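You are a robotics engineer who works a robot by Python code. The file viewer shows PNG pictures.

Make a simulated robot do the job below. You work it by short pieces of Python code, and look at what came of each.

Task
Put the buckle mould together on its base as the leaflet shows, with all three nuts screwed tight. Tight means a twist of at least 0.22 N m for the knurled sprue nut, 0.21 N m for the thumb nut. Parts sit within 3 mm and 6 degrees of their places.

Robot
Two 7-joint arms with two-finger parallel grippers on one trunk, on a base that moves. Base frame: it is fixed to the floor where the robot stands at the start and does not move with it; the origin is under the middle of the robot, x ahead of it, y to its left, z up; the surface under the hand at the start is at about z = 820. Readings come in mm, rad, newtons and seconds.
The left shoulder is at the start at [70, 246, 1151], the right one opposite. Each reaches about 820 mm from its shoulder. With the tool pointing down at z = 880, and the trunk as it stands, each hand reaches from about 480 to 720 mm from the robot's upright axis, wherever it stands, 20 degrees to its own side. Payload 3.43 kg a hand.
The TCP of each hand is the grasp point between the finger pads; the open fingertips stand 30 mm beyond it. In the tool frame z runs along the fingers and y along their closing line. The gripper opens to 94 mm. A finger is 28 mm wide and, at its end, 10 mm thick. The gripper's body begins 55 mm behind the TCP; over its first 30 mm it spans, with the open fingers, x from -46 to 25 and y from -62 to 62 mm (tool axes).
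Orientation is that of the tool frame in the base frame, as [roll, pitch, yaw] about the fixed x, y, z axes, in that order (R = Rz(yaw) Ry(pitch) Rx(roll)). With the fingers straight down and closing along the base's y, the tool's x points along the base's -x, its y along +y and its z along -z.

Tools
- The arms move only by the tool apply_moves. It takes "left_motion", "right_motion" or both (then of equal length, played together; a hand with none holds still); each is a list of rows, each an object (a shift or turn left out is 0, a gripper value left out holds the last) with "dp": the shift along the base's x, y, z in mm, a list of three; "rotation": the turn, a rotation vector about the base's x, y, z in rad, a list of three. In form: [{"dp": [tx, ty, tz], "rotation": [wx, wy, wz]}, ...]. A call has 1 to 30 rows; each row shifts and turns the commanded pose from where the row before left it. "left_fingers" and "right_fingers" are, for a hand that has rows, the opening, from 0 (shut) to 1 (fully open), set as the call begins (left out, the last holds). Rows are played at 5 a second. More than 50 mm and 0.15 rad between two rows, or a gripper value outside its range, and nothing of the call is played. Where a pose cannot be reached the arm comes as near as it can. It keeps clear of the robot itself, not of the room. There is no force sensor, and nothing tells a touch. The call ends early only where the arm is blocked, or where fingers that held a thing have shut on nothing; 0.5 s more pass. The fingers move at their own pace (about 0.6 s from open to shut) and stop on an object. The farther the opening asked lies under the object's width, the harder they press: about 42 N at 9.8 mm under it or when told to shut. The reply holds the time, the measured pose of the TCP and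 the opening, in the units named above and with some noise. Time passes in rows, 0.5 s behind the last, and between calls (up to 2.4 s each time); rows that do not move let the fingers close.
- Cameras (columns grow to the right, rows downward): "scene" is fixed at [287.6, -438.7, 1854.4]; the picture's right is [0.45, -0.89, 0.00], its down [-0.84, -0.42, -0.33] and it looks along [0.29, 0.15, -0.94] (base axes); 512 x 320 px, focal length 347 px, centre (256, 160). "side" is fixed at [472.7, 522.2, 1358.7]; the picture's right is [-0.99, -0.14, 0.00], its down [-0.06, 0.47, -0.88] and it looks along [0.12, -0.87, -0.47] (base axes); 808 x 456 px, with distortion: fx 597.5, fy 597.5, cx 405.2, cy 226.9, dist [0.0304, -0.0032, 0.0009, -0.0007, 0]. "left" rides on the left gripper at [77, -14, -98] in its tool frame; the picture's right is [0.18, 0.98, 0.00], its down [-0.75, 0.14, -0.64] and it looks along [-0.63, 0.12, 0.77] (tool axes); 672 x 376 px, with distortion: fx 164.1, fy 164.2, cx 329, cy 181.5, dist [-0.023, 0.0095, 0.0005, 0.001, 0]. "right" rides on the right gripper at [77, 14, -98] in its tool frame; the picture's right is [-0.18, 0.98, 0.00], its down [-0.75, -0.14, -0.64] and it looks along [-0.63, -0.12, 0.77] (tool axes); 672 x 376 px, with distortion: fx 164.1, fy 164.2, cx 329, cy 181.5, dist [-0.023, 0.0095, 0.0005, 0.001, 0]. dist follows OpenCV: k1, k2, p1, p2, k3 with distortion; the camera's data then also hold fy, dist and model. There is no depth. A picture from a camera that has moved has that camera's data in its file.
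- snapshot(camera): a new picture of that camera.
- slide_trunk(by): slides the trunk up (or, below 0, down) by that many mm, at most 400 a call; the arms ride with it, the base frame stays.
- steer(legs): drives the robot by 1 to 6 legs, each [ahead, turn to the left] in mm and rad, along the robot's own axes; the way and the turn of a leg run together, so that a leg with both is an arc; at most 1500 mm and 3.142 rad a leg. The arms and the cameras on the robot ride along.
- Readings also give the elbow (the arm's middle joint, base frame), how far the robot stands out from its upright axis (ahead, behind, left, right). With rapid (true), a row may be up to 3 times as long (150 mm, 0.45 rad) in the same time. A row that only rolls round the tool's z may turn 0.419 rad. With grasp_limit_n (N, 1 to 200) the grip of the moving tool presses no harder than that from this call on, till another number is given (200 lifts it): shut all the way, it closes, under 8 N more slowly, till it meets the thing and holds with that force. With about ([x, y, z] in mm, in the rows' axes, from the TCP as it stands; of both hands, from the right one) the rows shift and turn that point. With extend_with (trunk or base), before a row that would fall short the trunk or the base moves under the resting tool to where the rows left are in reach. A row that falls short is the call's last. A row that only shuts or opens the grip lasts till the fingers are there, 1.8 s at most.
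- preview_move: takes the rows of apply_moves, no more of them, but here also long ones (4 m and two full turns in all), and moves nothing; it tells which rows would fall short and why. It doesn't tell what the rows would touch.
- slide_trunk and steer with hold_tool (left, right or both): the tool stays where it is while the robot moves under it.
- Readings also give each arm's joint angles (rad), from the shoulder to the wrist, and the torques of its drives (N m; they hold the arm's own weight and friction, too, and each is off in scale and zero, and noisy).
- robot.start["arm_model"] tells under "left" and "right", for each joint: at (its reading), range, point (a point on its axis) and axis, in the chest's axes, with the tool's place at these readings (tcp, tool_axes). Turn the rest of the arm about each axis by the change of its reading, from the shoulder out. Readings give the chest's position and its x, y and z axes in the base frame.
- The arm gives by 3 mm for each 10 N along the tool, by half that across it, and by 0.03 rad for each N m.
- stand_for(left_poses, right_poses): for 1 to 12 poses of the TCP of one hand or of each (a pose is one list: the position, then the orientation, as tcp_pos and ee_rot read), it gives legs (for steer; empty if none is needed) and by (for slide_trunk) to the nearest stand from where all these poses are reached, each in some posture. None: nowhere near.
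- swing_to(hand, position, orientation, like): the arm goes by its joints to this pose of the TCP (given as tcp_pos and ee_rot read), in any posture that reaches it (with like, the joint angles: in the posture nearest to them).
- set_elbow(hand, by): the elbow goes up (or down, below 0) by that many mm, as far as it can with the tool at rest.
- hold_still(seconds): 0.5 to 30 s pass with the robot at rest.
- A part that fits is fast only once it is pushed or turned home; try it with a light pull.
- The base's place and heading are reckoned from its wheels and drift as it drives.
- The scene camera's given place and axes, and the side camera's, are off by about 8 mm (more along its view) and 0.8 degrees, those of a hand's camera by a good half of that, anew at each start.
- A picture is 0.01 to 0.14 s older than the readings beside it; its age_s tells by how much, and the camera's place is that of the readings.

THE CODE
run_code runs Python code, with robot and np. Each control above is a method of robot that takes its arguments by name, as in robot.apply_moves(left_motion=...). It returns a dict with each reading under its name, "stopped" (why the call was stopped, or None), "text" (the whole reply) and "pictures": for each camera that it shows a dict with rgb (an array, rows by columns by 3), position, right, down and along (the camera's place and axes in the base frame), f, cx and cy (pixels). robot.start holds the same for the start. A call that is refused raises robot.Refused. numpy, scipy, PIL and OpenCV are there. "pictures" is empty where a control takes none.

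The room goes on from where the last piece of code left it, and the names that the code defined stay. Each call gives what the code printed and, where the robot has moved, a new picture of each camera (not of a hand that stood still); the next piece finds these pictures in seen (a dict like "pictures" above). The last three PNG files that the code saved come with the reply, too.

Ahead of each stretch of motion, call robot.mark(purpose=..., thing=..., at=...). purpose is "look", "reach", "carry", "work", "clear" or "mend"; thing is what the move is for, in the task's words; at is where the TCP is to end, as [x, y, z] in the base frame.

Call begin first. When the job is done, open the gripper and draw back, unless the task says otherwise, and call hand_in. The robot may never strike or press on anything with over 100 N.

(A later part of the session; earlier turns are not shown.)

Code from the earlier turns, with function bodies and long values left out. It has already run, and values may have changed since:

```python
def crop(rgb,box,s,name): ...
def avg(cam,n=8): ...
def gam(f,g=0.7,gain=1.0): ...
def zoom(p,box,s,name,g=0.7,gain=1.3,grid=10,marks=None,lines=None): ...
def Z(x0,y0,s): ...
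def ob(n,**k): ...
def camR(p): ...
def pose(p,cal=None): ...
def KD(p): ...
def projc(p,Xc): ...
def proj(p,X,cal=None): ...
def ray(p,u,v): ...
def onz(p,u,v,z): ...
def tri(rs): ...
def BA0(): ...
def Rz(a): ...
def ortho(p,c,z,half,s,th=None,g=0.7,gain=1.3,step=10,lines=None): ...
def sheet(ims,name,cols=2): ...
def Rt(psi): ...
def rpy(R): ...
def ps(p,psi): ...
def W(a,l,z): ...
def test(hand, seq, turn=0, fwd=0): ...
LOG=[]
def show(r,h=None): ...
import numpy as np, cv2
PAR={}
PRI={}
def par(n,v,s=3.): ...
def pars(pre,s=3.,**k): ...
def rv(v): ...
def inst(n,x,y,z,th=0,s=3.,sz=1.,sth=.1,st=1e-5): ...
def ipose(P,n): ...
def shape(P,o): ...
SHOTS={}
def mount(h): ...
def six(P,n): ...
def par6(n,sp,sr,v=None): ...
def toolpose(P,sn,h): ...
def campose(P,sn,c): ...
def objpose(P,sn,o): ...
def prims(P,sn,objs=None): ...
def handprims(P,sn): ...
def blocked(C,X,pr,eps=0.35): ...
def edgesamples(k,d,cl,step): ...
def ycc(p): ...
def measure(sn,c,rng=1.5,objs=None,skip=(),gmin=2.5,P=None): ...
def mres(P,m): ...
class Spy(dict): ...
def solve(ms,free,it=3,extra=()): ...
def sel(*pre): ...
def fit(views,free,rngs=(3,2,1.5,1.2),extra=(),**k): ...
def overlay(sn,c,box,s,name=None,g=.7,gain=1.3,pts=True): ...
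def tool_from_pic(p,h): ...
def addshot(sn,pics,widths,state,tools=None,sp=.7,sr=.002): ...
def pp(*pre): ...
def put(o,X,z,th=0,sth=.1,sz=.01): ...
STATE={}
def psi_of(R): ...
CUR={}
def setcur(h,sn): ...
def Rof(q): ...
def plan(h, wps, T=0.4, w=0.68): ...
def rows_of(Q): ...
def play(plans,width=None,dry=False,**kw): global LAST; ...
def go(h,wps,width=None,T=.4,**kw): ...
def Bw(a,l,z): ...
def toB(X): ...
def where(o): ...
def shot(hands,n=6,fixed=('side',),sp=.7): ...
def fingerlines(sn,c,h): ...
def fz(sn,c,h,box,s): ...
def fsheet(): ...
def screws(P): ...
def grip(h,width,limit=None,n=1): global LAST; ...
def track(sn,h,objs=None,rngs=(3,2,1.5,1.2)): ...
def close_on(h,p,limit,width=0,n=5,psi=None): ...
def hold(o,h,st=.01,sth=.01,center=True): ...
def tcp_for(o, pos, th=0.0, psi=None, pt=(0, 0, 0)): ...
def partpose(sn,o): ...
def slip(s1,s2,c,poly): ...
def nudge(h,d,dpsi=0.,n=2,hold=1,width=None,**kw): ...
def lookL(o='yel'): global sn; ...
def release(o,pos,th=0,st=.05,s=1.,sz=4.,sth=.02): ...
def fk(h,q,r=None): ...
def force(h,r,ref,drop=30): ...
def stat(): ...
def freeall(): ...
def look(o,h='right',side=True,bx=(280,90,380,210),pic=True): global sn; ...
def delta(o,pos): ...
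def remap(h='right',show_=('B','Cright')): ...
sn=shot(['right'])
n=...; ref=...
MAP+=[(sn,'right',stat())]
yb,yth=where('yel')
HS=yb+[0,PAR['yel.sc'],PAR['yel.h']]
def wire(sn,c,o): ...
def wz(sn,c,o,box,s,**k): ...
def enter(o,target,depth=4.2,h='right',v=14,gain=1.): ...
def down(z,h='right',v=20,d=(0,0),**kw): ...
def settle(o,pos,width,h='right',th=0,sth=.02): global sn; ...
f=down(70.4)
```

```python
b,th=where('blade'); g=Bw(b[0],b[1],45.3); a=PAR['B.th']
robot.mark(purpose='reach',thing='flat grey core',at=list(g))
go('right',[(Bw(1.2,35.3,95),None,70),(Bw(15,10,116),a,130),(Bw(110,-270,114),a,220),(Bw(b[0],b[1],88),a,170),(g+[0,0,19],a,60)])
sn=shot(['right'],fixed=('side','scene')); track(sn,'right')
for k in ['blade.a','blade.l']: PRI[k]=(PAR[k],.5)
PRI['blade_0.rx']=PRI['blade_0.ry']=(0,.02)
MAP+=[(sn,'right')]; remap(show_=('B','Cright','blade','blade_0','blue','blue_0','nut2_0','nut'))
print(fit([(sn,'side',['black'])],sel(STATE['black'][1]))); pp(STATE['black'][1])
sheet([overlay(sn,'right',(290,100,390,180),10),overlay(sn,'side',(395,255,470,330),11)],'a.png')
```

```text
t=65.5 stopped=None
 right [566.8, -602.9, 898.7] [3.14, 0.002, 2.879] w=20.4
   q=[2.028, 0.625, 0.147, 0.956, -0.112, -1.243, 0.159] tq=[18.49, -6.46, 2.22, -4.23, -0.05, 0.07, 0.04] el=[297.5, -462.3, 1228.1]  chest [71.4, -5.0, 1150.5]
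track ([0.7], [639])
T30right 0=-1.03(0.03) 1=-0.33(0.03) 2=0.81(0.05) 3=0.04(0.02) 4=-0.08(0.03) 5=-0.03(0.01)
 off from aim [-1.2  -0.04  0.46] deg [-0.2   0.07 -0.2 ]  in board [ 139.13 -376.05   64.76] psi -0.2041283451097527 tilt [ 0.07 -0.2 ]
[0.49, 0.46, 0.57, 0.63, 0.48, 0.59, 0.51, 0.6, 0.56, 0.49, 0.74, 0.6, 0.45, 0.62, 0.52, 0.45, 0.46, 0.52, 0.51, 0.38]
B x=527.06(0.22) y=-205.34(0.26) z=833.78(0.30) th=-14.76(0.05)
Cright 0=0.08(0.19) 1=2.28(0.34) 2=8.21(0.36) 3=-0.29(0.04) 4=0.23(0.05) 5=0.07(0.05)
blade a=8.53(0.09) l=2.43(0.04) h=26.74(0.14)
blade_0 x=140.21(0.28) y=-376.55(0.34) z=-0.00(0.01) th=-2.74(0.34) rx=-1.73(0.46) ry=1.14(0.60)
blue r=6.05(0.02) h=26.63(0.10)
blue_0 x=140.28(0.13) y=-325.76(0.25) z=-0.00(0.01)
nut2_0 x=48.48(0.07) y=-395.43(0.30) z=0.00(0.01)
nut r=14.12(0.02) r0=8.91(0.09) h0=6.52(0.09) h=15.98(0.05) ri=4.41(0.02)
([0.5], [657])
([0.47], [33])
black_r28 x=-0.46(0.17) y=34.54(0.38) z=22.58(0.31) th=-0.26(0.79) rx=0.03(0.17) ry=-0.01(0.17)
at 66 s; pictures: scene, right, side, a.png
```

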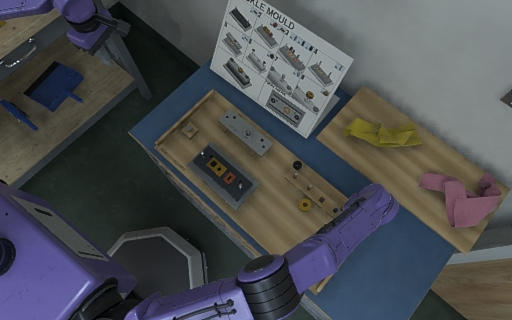

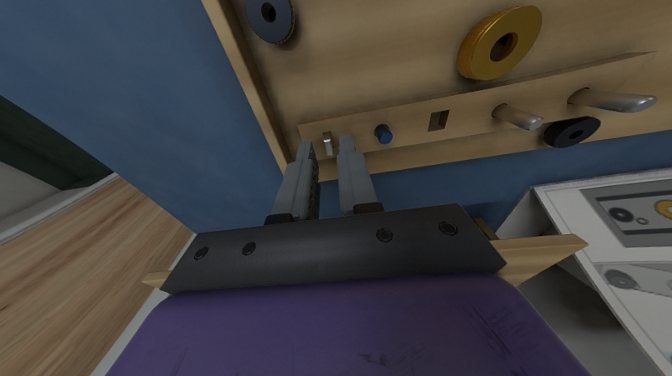

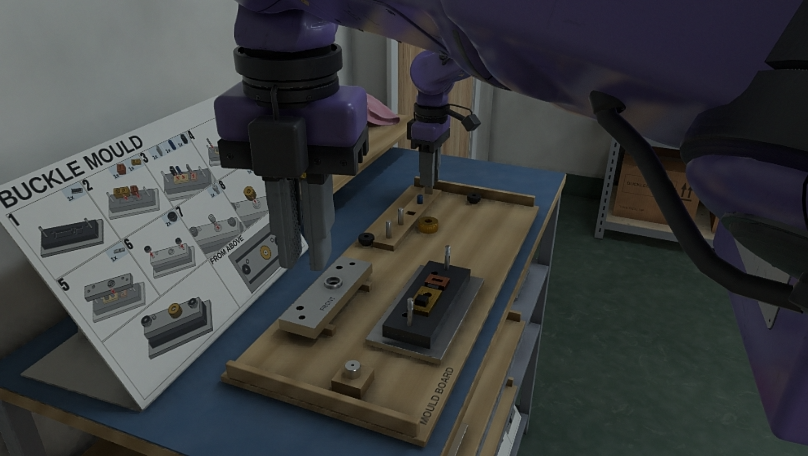

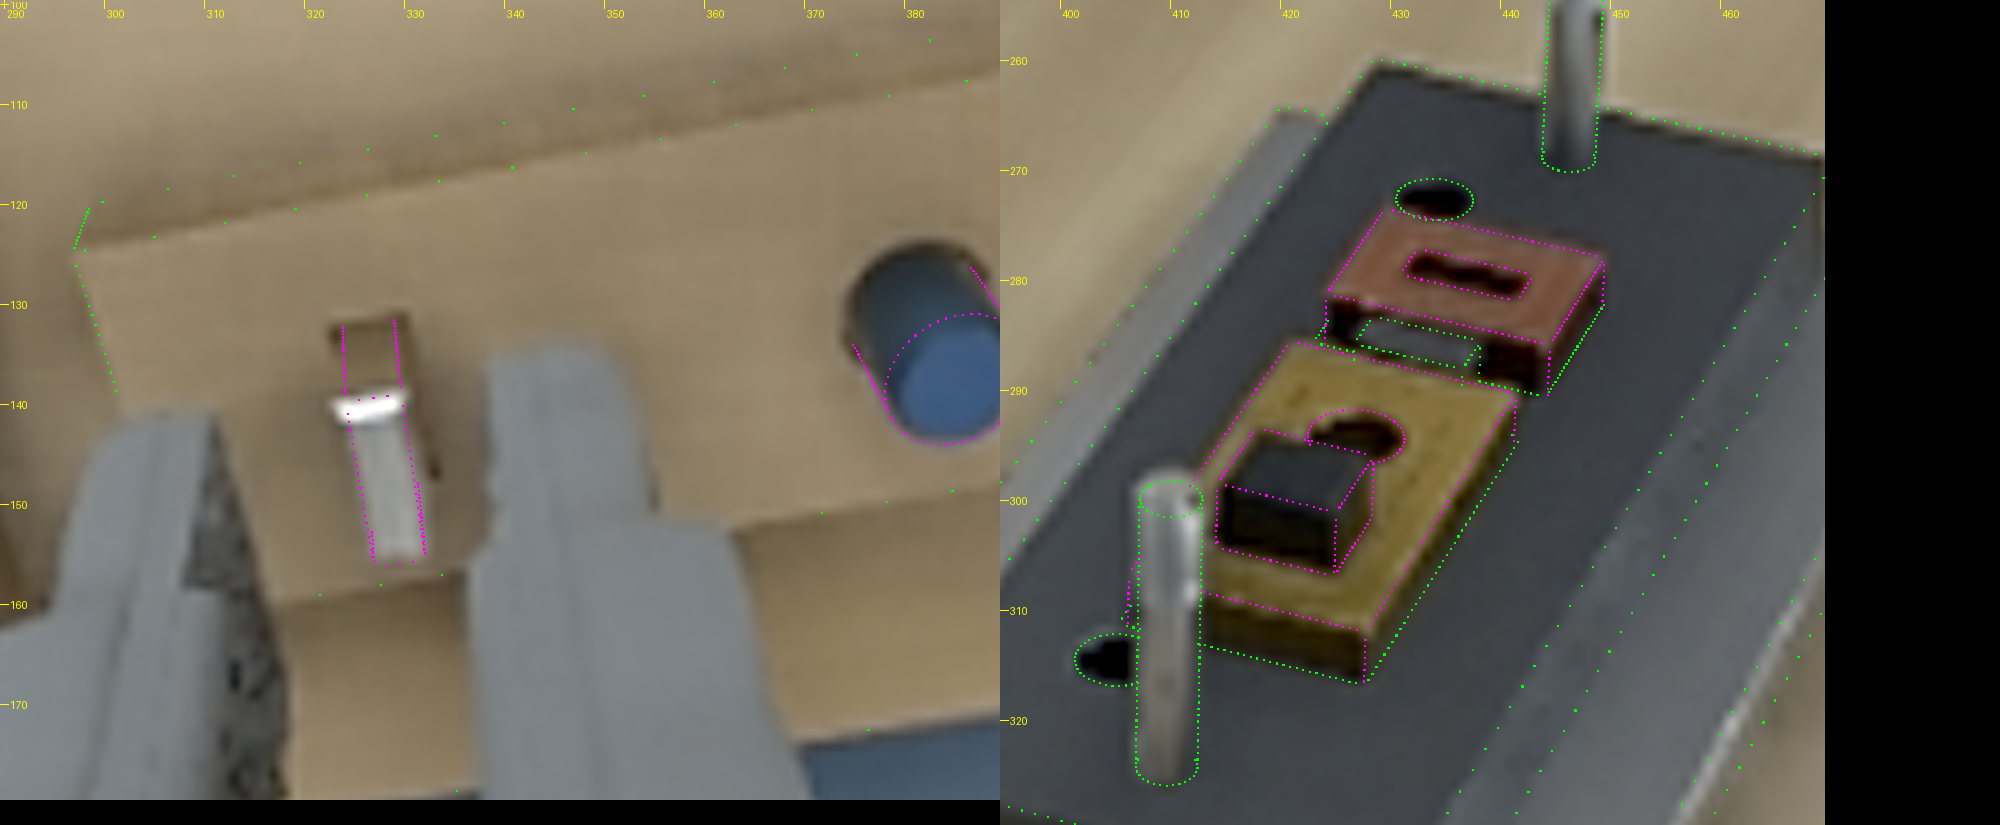

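```python
for k,v in {'blade.a':8.1,'blade.l':3.15,'blade.h':26.8,'blade_0.rx':0,'blade_0.ry':0,'blade_0.th':0}.items(): par(k,v,1e-5 if '_0' in k else .01)
print(fit([(sn,'right',['blade']),('0','side',['blade']),('0','scene',['blade'])],sel('blade_0'),rngs=(1.5,1.2))); pp('blade_0')
b,th=where('blade'); g=Bw(140.3,-375.8,45.0); a=PAR['B.th']
go('right',[(g+[0,0,12],a,35),(g,a,30)])
sn=shot(['right']); track(sn,'right'); s0=sn
e=(g-CUR['right'][:3])@Rz(a); print('err',e)
if abs(e[1])<1.3 and abs(e[2])<1.5:
    grip('right',0,200)
    sn=shot(['right']); track(sn,'right',[o for o in stat() if o!='blade']); s1=sn
    n=hold('blade','right',st=.008,sth=.006); PRI[n+'.y']=(0,.15)
    rb,rth=where('red'); HB=rb+[0,PAR['red.sc']/2,PAR['red.h']]; print(HB)
    p,a=tcp_for('blade',HB+[0,0,4])
    robot.mark(purpose='carry',thing='flat grey core into the slot of the red insert',at=list(p-[0,0,19]))
    c=CUR['right'].copy()
    go('right',[(c[:3]+[0,0,18],None,35),(c[:3]+[0,0,45],None,80),(Bw(105,-290,108),a,170),(Bw(42,-60,108),a,190),(p+[0,0,15],a,90),(p,a,25)])
    look('blade'); ref=LOG[-1]
    sheet([wz(s,'right','blade',(307,122,347,172),15,g=.6,gain=1.6) for s in(s0,s1,sn)],'b.png',3)
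```

```text
([1.12, 0.63, 0.89], [38, 22, 14])
blade_0 x=140.24(0.10) y=-376.55(0.06) z=-0.00(0.01)
t=67.1 stopped=None
 right [567.2, -603.8, 876.5] [3.14, 0.003, 2.889] w=20.4
   q=[1.963, 0.623, 0.162, 0.922, -0.106, -1.213, 0.131] tq=[18.5, -4.64, 2.35, -4.59, -0.06, 0.05, 0.07] el=[300.0, -460.5, 1215.1]  chest [71.4, -5.0, 1150.5]
track ([0.52], [578])
T31right 0=0.09(0.02) 1=-0.44(0.02) 2=1.28(0.04) 3=0.04(0.02) 4=0.09(0.02) 5=-0.07(0.01)
 off from aim [-0.4  -1.06 -1.55] deg [ 0.14  0.1  -0.14]  in board [ 140.18 -376.93   43.45] psi 0.13697385186462058 tilt [ 0.1  -0.14]
err [0.12 1.13 1.55]
at 67 s; pictures: scene, right, side
```

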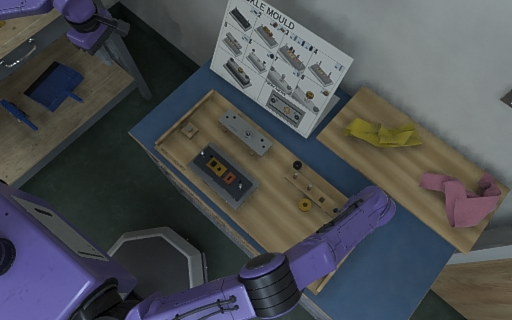

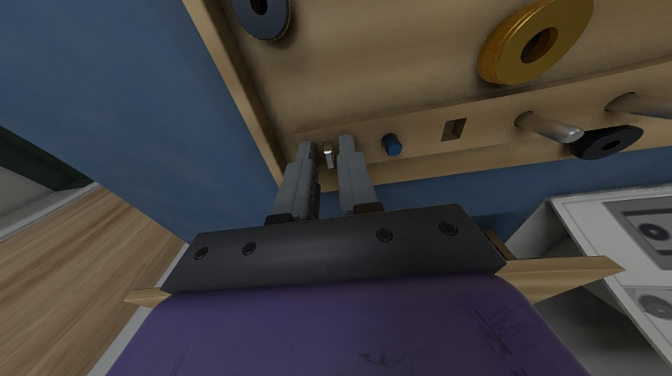

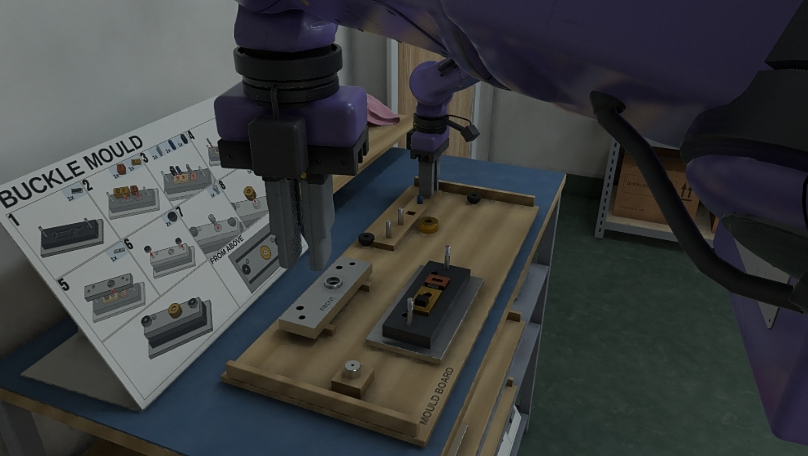

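```python
nudge('right',(0,0.6,0.7),n=1,hold=2,width=0,grasp_limit_n=200)
sn=shot(['right']); track(sn,'right',[o for o in stat() if o!='blade']); s1=sn
assert 3<LAST['right_width']<8
n=hold('blade','right',st=.008,sth=.006); PRI[n+'.y']=(0,.15)
rb,rth=where('red'); HB=rb+[0,PAR['red.sc']/2,PAR['red.h']]; print(HB)
p,a=tcp_for('blade',HB+[0,0,4])
robot.mark(purpose='carry',thing='flat grey core into the slot of the red insert',at=list(p-[0,0,19]))
c=CUR['right'].copy()
go('right',[(c[:3]+[0,0,18],None,35),(c[:3]+[0,0,45],None,80),(Bw(105,-290,108),a,170),(Bw(42,-45,108),a,190),(p+[0,0,15],a,90),(p,a,25)])
look('blade'); ref=LOG[-1]
sheet([wz(s,'right','blade',(307,122,347,172),15,g=.6,gain=1.6) for s in(s0,s1,sn)],'b.png',3)
```

```text
t=68.0 stopped=None
 right [567.1, -604.0, 877.6] [3.14, 0.003, 2.889] w=4.9
   q=[1.965, 0.621, 0.162, 0.923, -0.106, -1.215, 0.131] tq=[19.47, -5.97, 2.09, -4.47, -0.02, 0.01, 0.11] el=[300.0, -460.5, 1215.1]  chest [71.5, -4.9, 1150.5]
track ([0.48], [543])
T32right 0=1.16(0.03) 1=0.47(0.02) 2=-0.01(0.04) 3=0.04(0.02) 4=0.04(0.02) 5=0.05(0.01)
 off from aim [ 0.07 -0.27  0.07] deg [ 0.13 -0.01 -0.01]  in board [ 140.31 -376.57   44.22] psi 0.2712177238178507 tilt [ 0.09 -0.16]
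held [ -0.17  -0.08 -44.22] -0.27136436290740495
[ -0.76 -30.52  40.34]
t=72.7 stopped=None
 right [520.3, -231.9, 923.4] [-3.138, -0.001, 2.88] w=4.9
   q=[2.464, 0.045, 0.302, 1.857, -0.161, -0.784, 0.803] tq=[15.28, 2.04, 1.63, -3.33, -0.07, 0.07, 0.06] el=[300.2, -294.6, 1360.3]  chest [71.5, -4.9, 1150.3]
([0.65, 1.18], [1249, 12])
blade_h32 x=0.79(0.19) y=-0.09(0.11) z=-44.06(0.25) th=0.09(0.33) rx=-0.01(0.46) ry=0.14(0.36)
  blade in board [  0.25 -28.51  46.23] yaw -0.17 axis leans (deg, a l) [0.4  0.22]
 tcp [ -0.33 -28.25  90.29] off aim [0.26 2.27 1.72] [-0.26 -0.14  0.31]
at 73 s; pictures: scene, right, side, a.png, b.png
```

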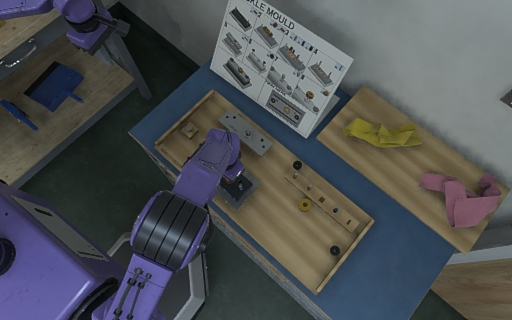

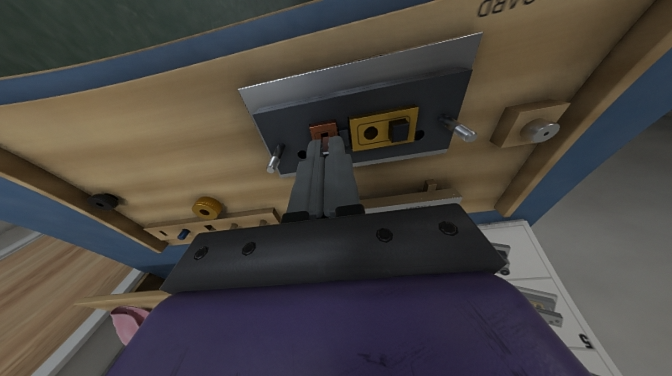

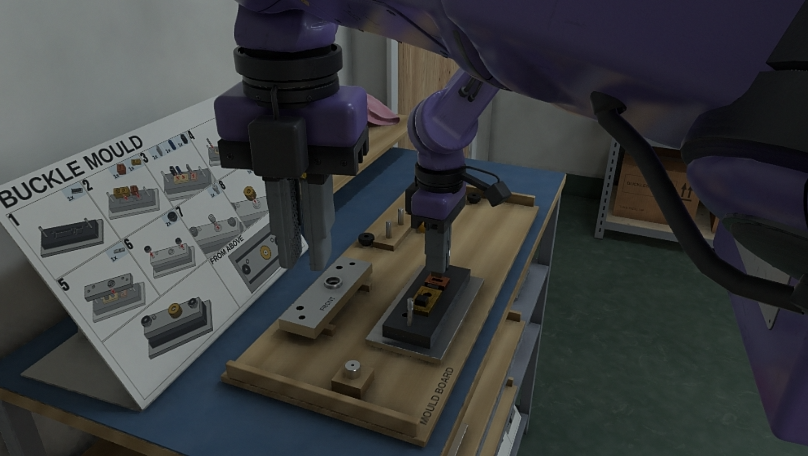

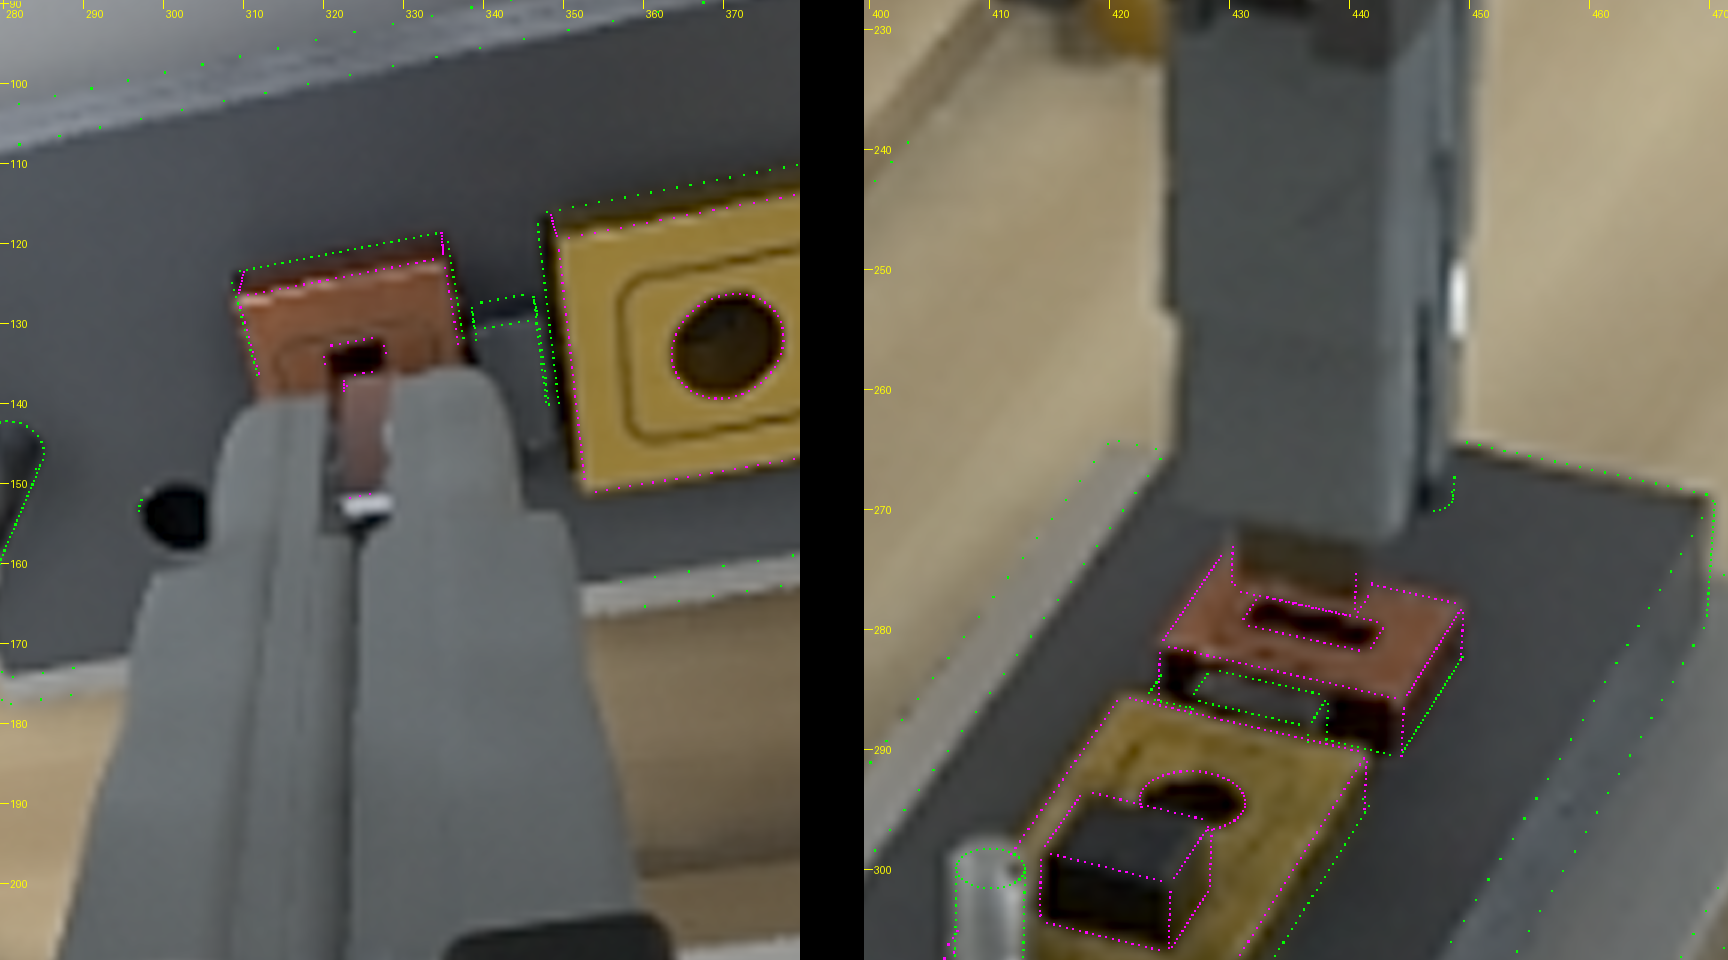

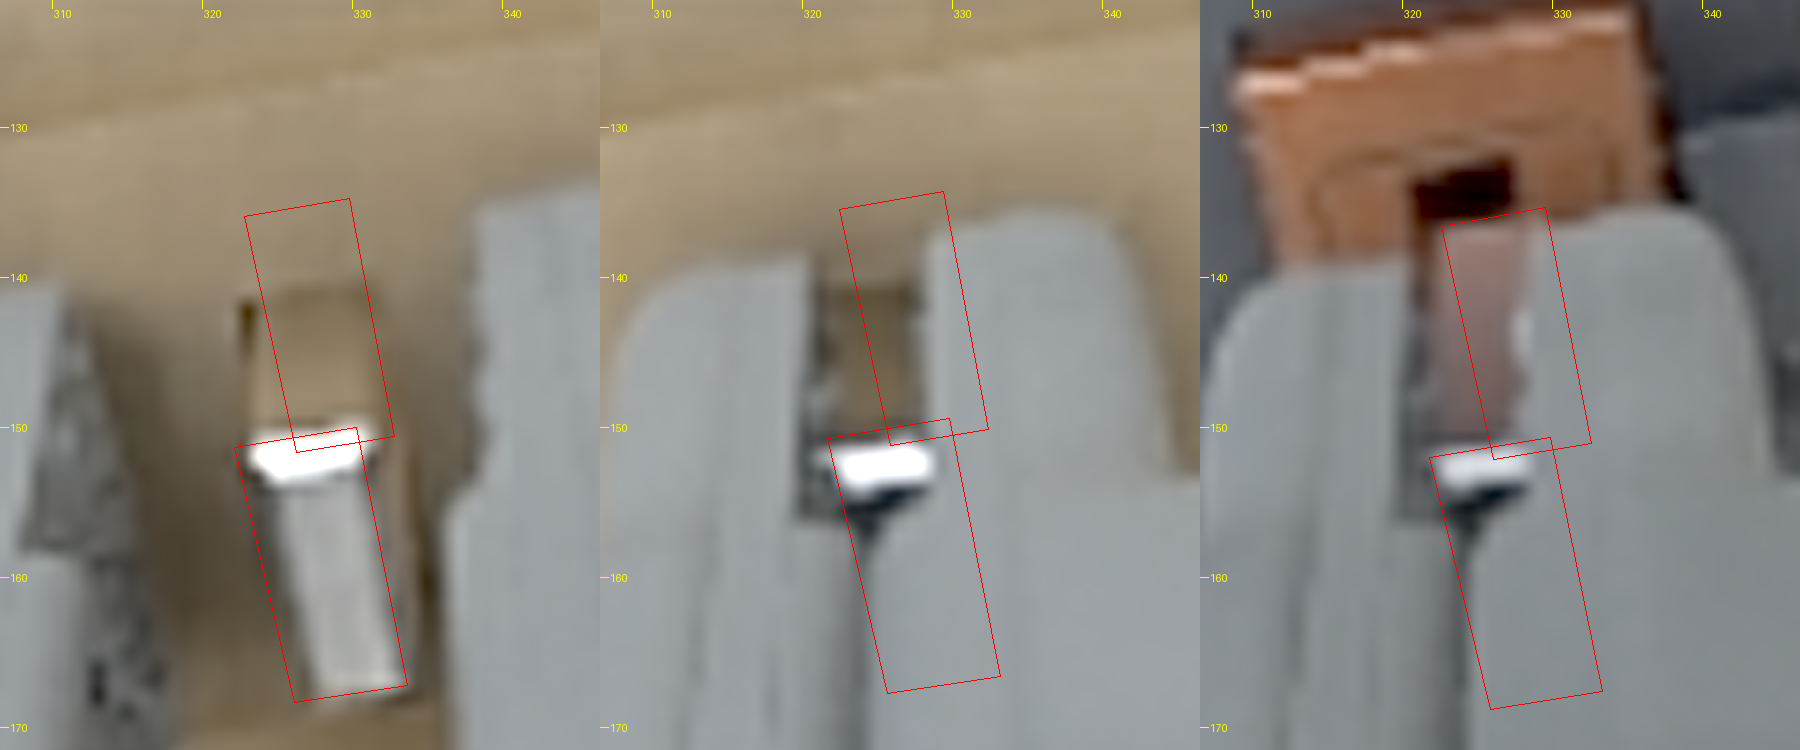

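```python
def freeze(n,s=.08):
    for k in sel(n): PRI[k]=(PAR[k],s if k.split('.')[1] in 'xyz' else .001)
PAR[n+'.x']=0.55; freeze(n)
print(fit([(sn,'right',['red']),('27','right',['red']),('30','side',['red']),('25','side',['red'])],sel(STATE['red'][1]),rngs=(1.2,1.2))); pp(STATE['red'][1])
rb,rth=where('red'); HB=rb+[0,PAR['red.sc']/2,PAR['red.h']]; print(HB); partpose(sn,'blade')
b,f=enter('blade',HB,depth=-1.0,gain=.9)
```

```text
([0.91, 0.6, 0.61, 0.41], [38, 88, 67, 67])
red_r24 x=-0.73(0.03) y=-30.40(0.03) z=22.30(0.01) th=0.23(0.15)
[ -0.73 -30.53  40.34]
  blade in board [  0.02 -28.51  46.23] yaw -0.17 axis leans (deg, a l) [0.4  0.22]
t=73.7 stopped=None
 right [518.5, -235.9, 917.9] [-3.138, -0.001, 2.88] w=4.9
   q=[2.456, 0.047, 0.293, 1.862, -0.168, -0.766, 0.796] tq=[15.35, 1.91, 1.67, -3.17, -0.06, 0.06, 0.08] el=[303.7, -301.7, 1357.2]  chest [71.5, -4.8, 1150.3]
([0.66, 3.1], [1240, 11])
blade_h32 x=0.56(0.07) y=-0.07(0.07) z=-44.06(0.08) th=0.09(0.06) rx=-0.01(0.06) ry=0.15(0.06)
  blade in board [ -0.52 -31.59  41.24] yaw -0.20 axis leans (deg, a l) [0.45 0.21]
 tcp [ -0.85 -31.35  85.3 ] off aim [ 0.15 -1.28 -0.1 ] [-0.03  0.02  0.04]
force [ 0.22 -0.05 -0.01] depth -0.8987685083942765
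at 74 s; pictures: scene, right, side, a.png
```

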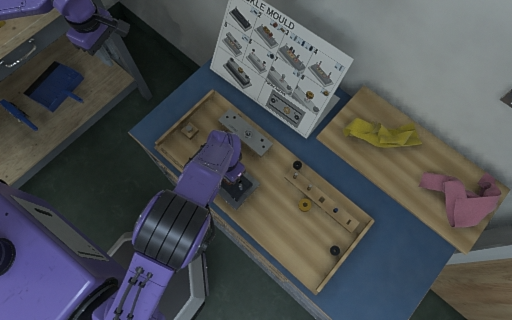

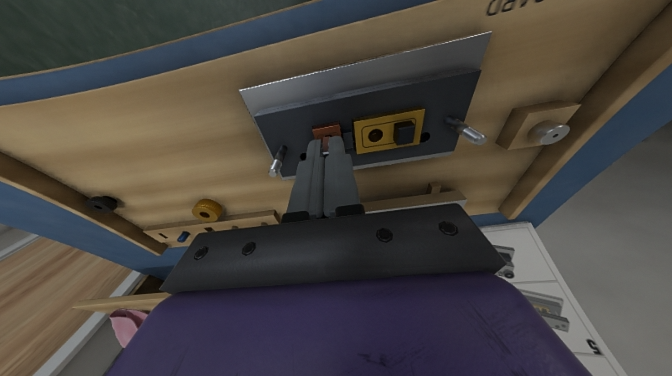

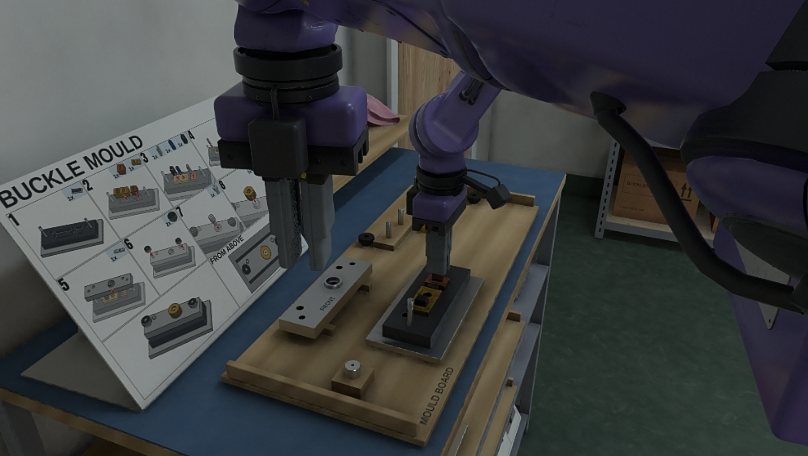

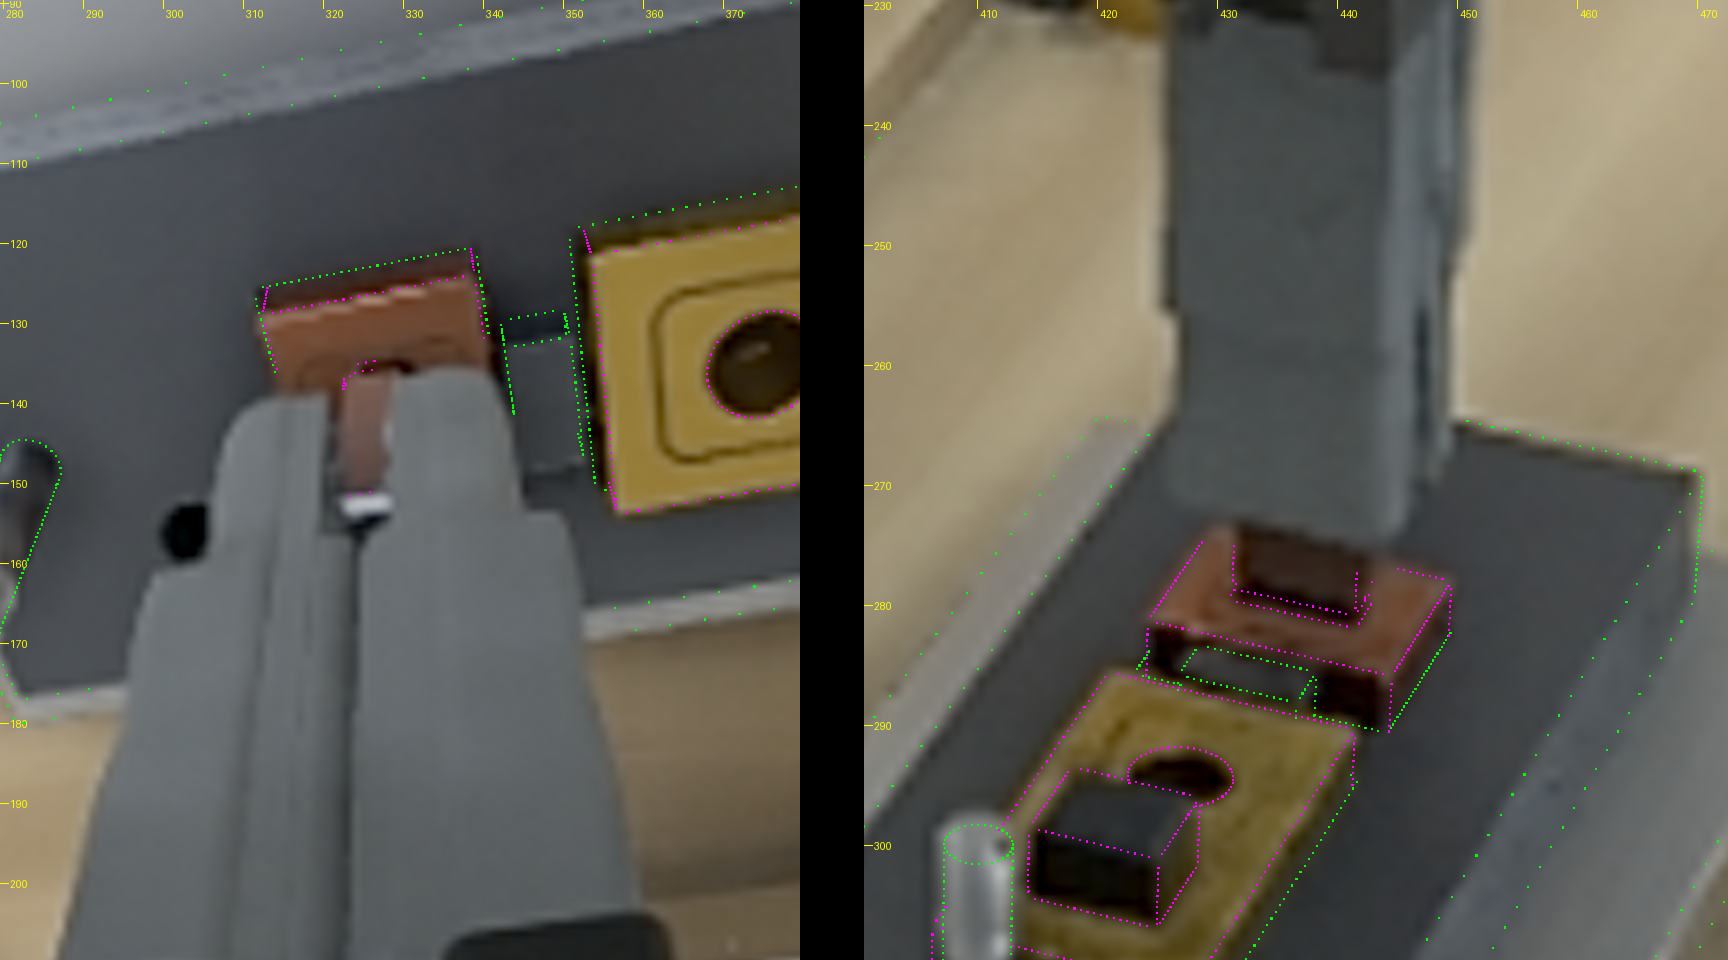

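```python
b,f=enter('blade',HB,depth=3.8,gain=.7,v=8)
```

```text
t=74.9 stopped=None
 right [517.8, -233.4, 916.1] [-3.139, 0.002, 2.879] w=4.9
   q=[2.45, 0.038, 0.293, 1.861, -0.171, -0.754, 0.796] tq=[11.3, 2.59, 1.39, -1.86, 0.27, -0.04, 0.07] el=[305.5, -296.5, 1358.0]  chest [70.0, -4.5, 1150.6]
([0.65, 2.37], [1228, 2])
blade_h32 x=0.55(0.08) y=-0.10(0.08) z=-44.04(0.08) th=0.09(0.06) rx=-0.01(0.06) ry=0.15(0.06)
  blade in board [ -0.56 -30.14  38.34] yaw -0.17 axis leans (deg, a l) [0.22 0.27]
 tcp [ -1.06 -29.83  82.38] off aim [-0.06  0.78  1.78] [ 0.03 -0.12 -0.21]
force [ 1.18 -0.91  6.95] depth 1.9983691672111021
at 75 s; pictures: scene, side, a.png
```

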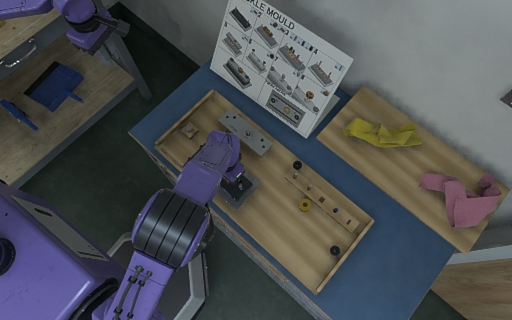

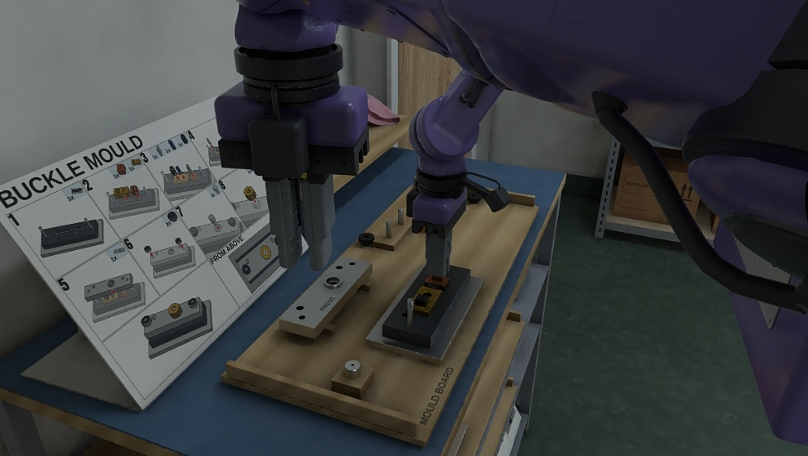

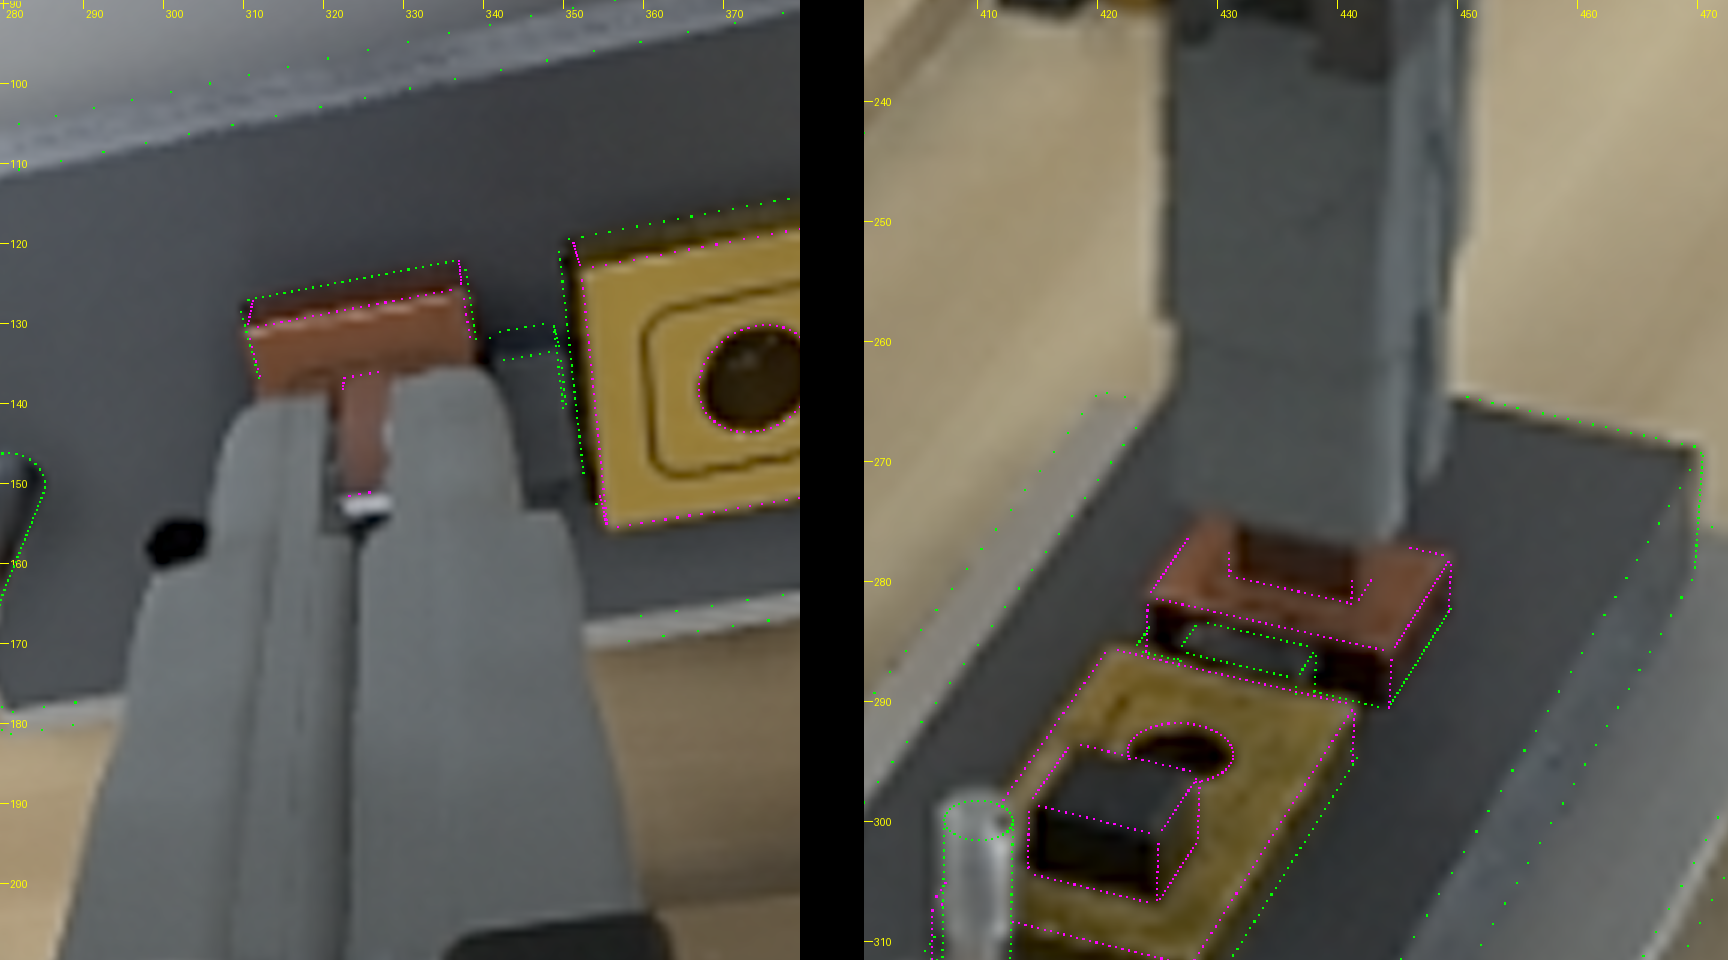

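```python
nudge('right',(1.5,-1.7,0.6),n=3,hold=1)
b=look('blade'); print(force('right',LOG[-1],ref))
```

```text
t=75.8 stopped=None
 right [519.2, -235.5, 913.7] [-3.14, -0.004, 2.878] w=4.9
   q=[2.443, 0.045, 0.29, 1.857, -0.173, -0.756, 0.791] tq=[16.43, 3.32, 1.4, -3.42, -0.06, -0.02, 0.09] el=[306.2, -296.7, 1355.1]  chest [72.3, -5.4, 1152.3]
([0.69, 2.84], [1235, 1])
blade_h32 x=0.57(0.08) y=-0.10(0.08) z=-44.04(0.08) th=0.09(0.06) rx=-0.01(0.06) ry=0.15(0.06)
  blade in board [  0.12 -31.89  36.  ] yaw -0.14 axis leans (deg, a l) [0.52 0.17]
 tcp [ -0.16 -31.66  80.05] off aim [-0.61 -0.13 -2.94] [0.02 0.18 0.26]
[ 0.51  0.54 -2.73]
at 76 s; pictures: scene, side, a.png
```

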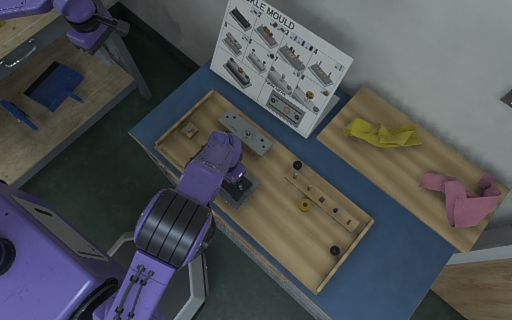

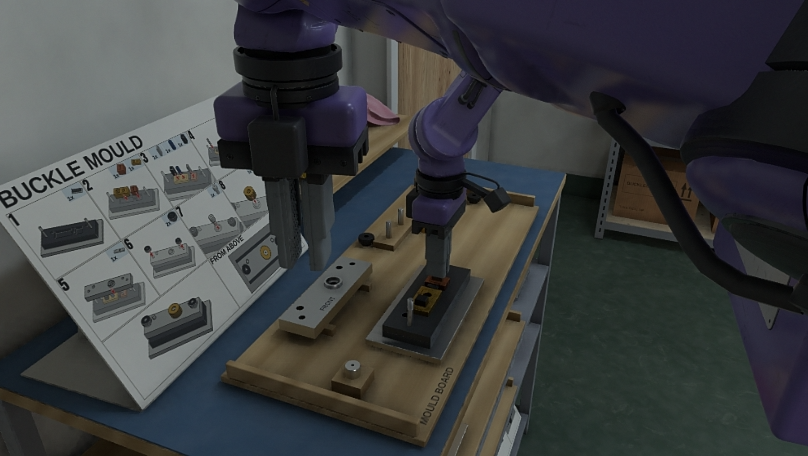

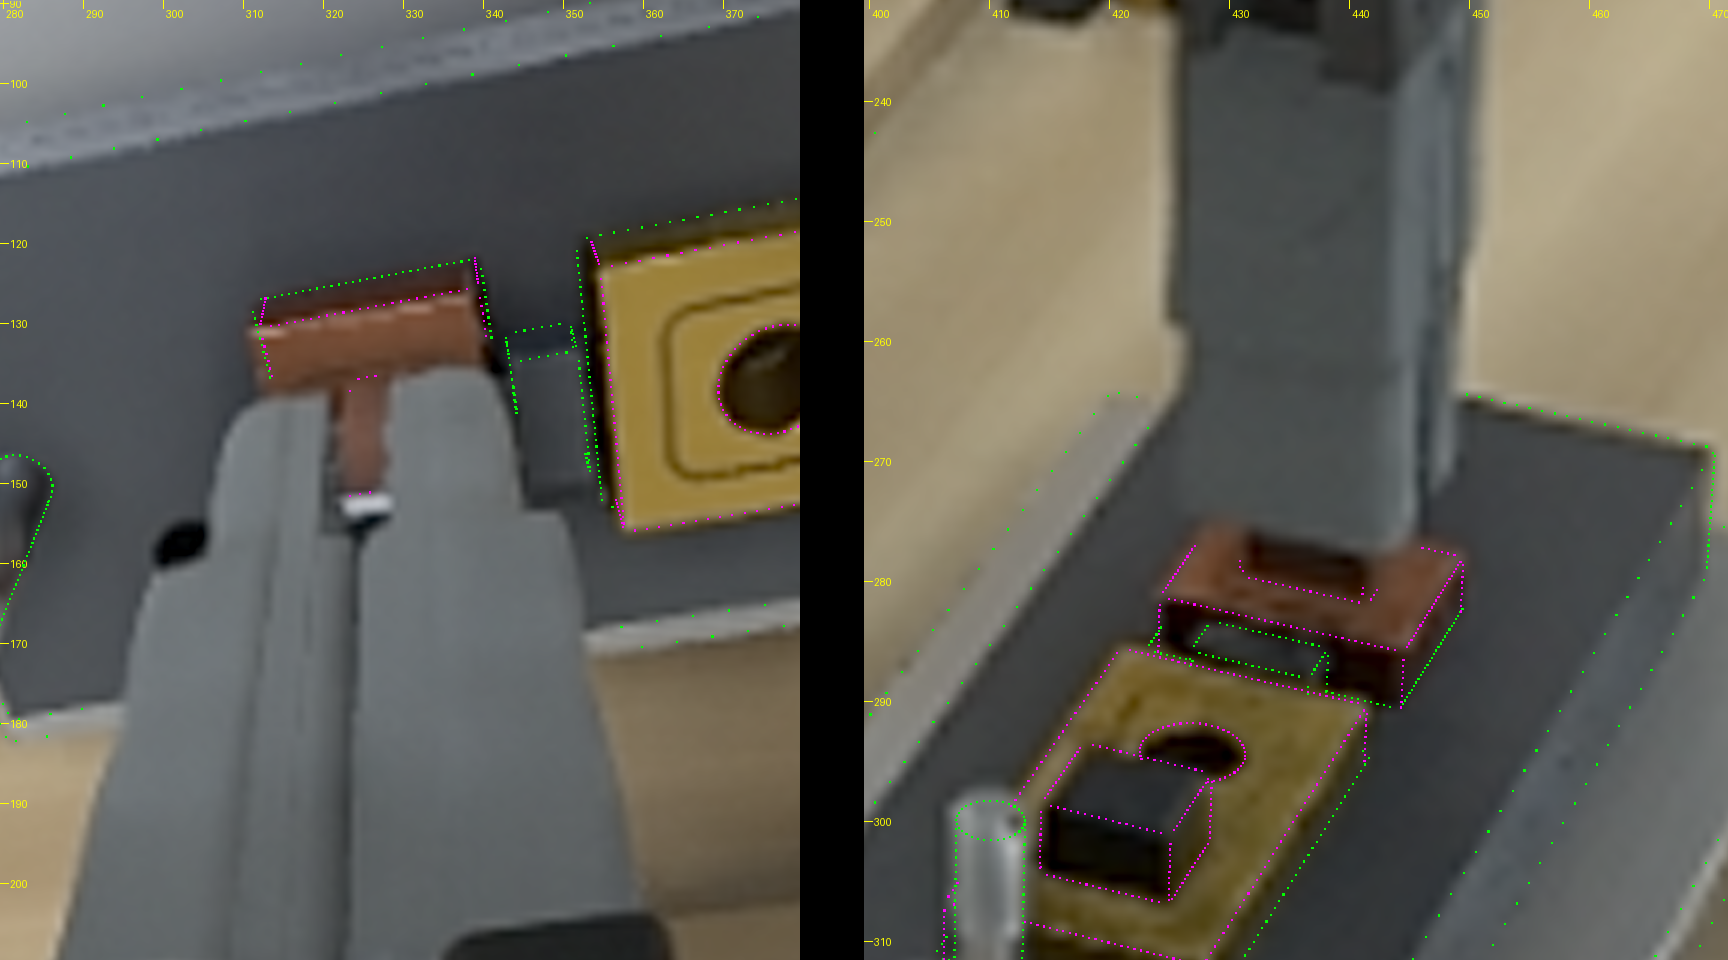

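```python
f=down(70.8,d=(-.3,.5))
if f[2]<5:
    nr=release('red',(-.5,-31.2,22.3),st=1e-5,sz=.01)
    settle('blade',(-.5,-31.3,22.3),24)
    print(fit([(sn,'right',['red']),(sn,'side',['red'])],sel(nr))); pp(nr)
```

```text
t=76.9 stopped=None
 right [519.2, -235.9, 905.3] [-3.14, -0.002, 2.878] w=4.9
   q=[2.423, 0.037, 0.284, 1.854, -0.182, -0.733, 0.785] tq=[15.26, 2.11, 1.47, -3.13, -0.07, 0.02, 0.17] el=[307.1, -294.7, 1349.7]  chest [72.3, -5.5, 1152.3]
force [0.24 0.23 0.07]
t=77.4 stopped=None
 right [519.3, -235.9, 905.1] [-3.138, -0.002, 2.878] w=23.6
   q=[2.423, 0.037, 0.284, 1.852, -0.18, -0.733, 0.785] tq=[15.5, 2.14, 1.7, -3.41, 0.07, -0.01, 0.11] el=[307.1, -294.7, 1349.7]  chest [72.2, -5.6, 1152.3]
track ([0.68], [1180])
T37right 0=0.92(0.02) 1=0.33(0.02) 2=0.41(0.02) 3=-0.01(0.01) 4=0.20(0.02) 5=-0.06(0.01)
 off from aim [ 0.2  -0.63  0.66] deg [-0.   -0.03 -0.02]  in board [ -0.11 -31.72  71.46] psi -0.23695011764465165 tilt [-0.09  0.38]
([1.15], [34, 0])
blade_r36 x=-0.25(0.36) y=-31.42(0.11) z=20.89(0.64) th=2.48(0.44) rx=-0.06(0.17) ry=0.04(0.17)
([0.98, 0.91], [76, 20])
red_r36 x=-0.66(0.04) y=-31.46(0.04) z=22.30(0.01) th=-0.30(0.21)
at 77 s; pictures: scene, right, side, a.png
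```

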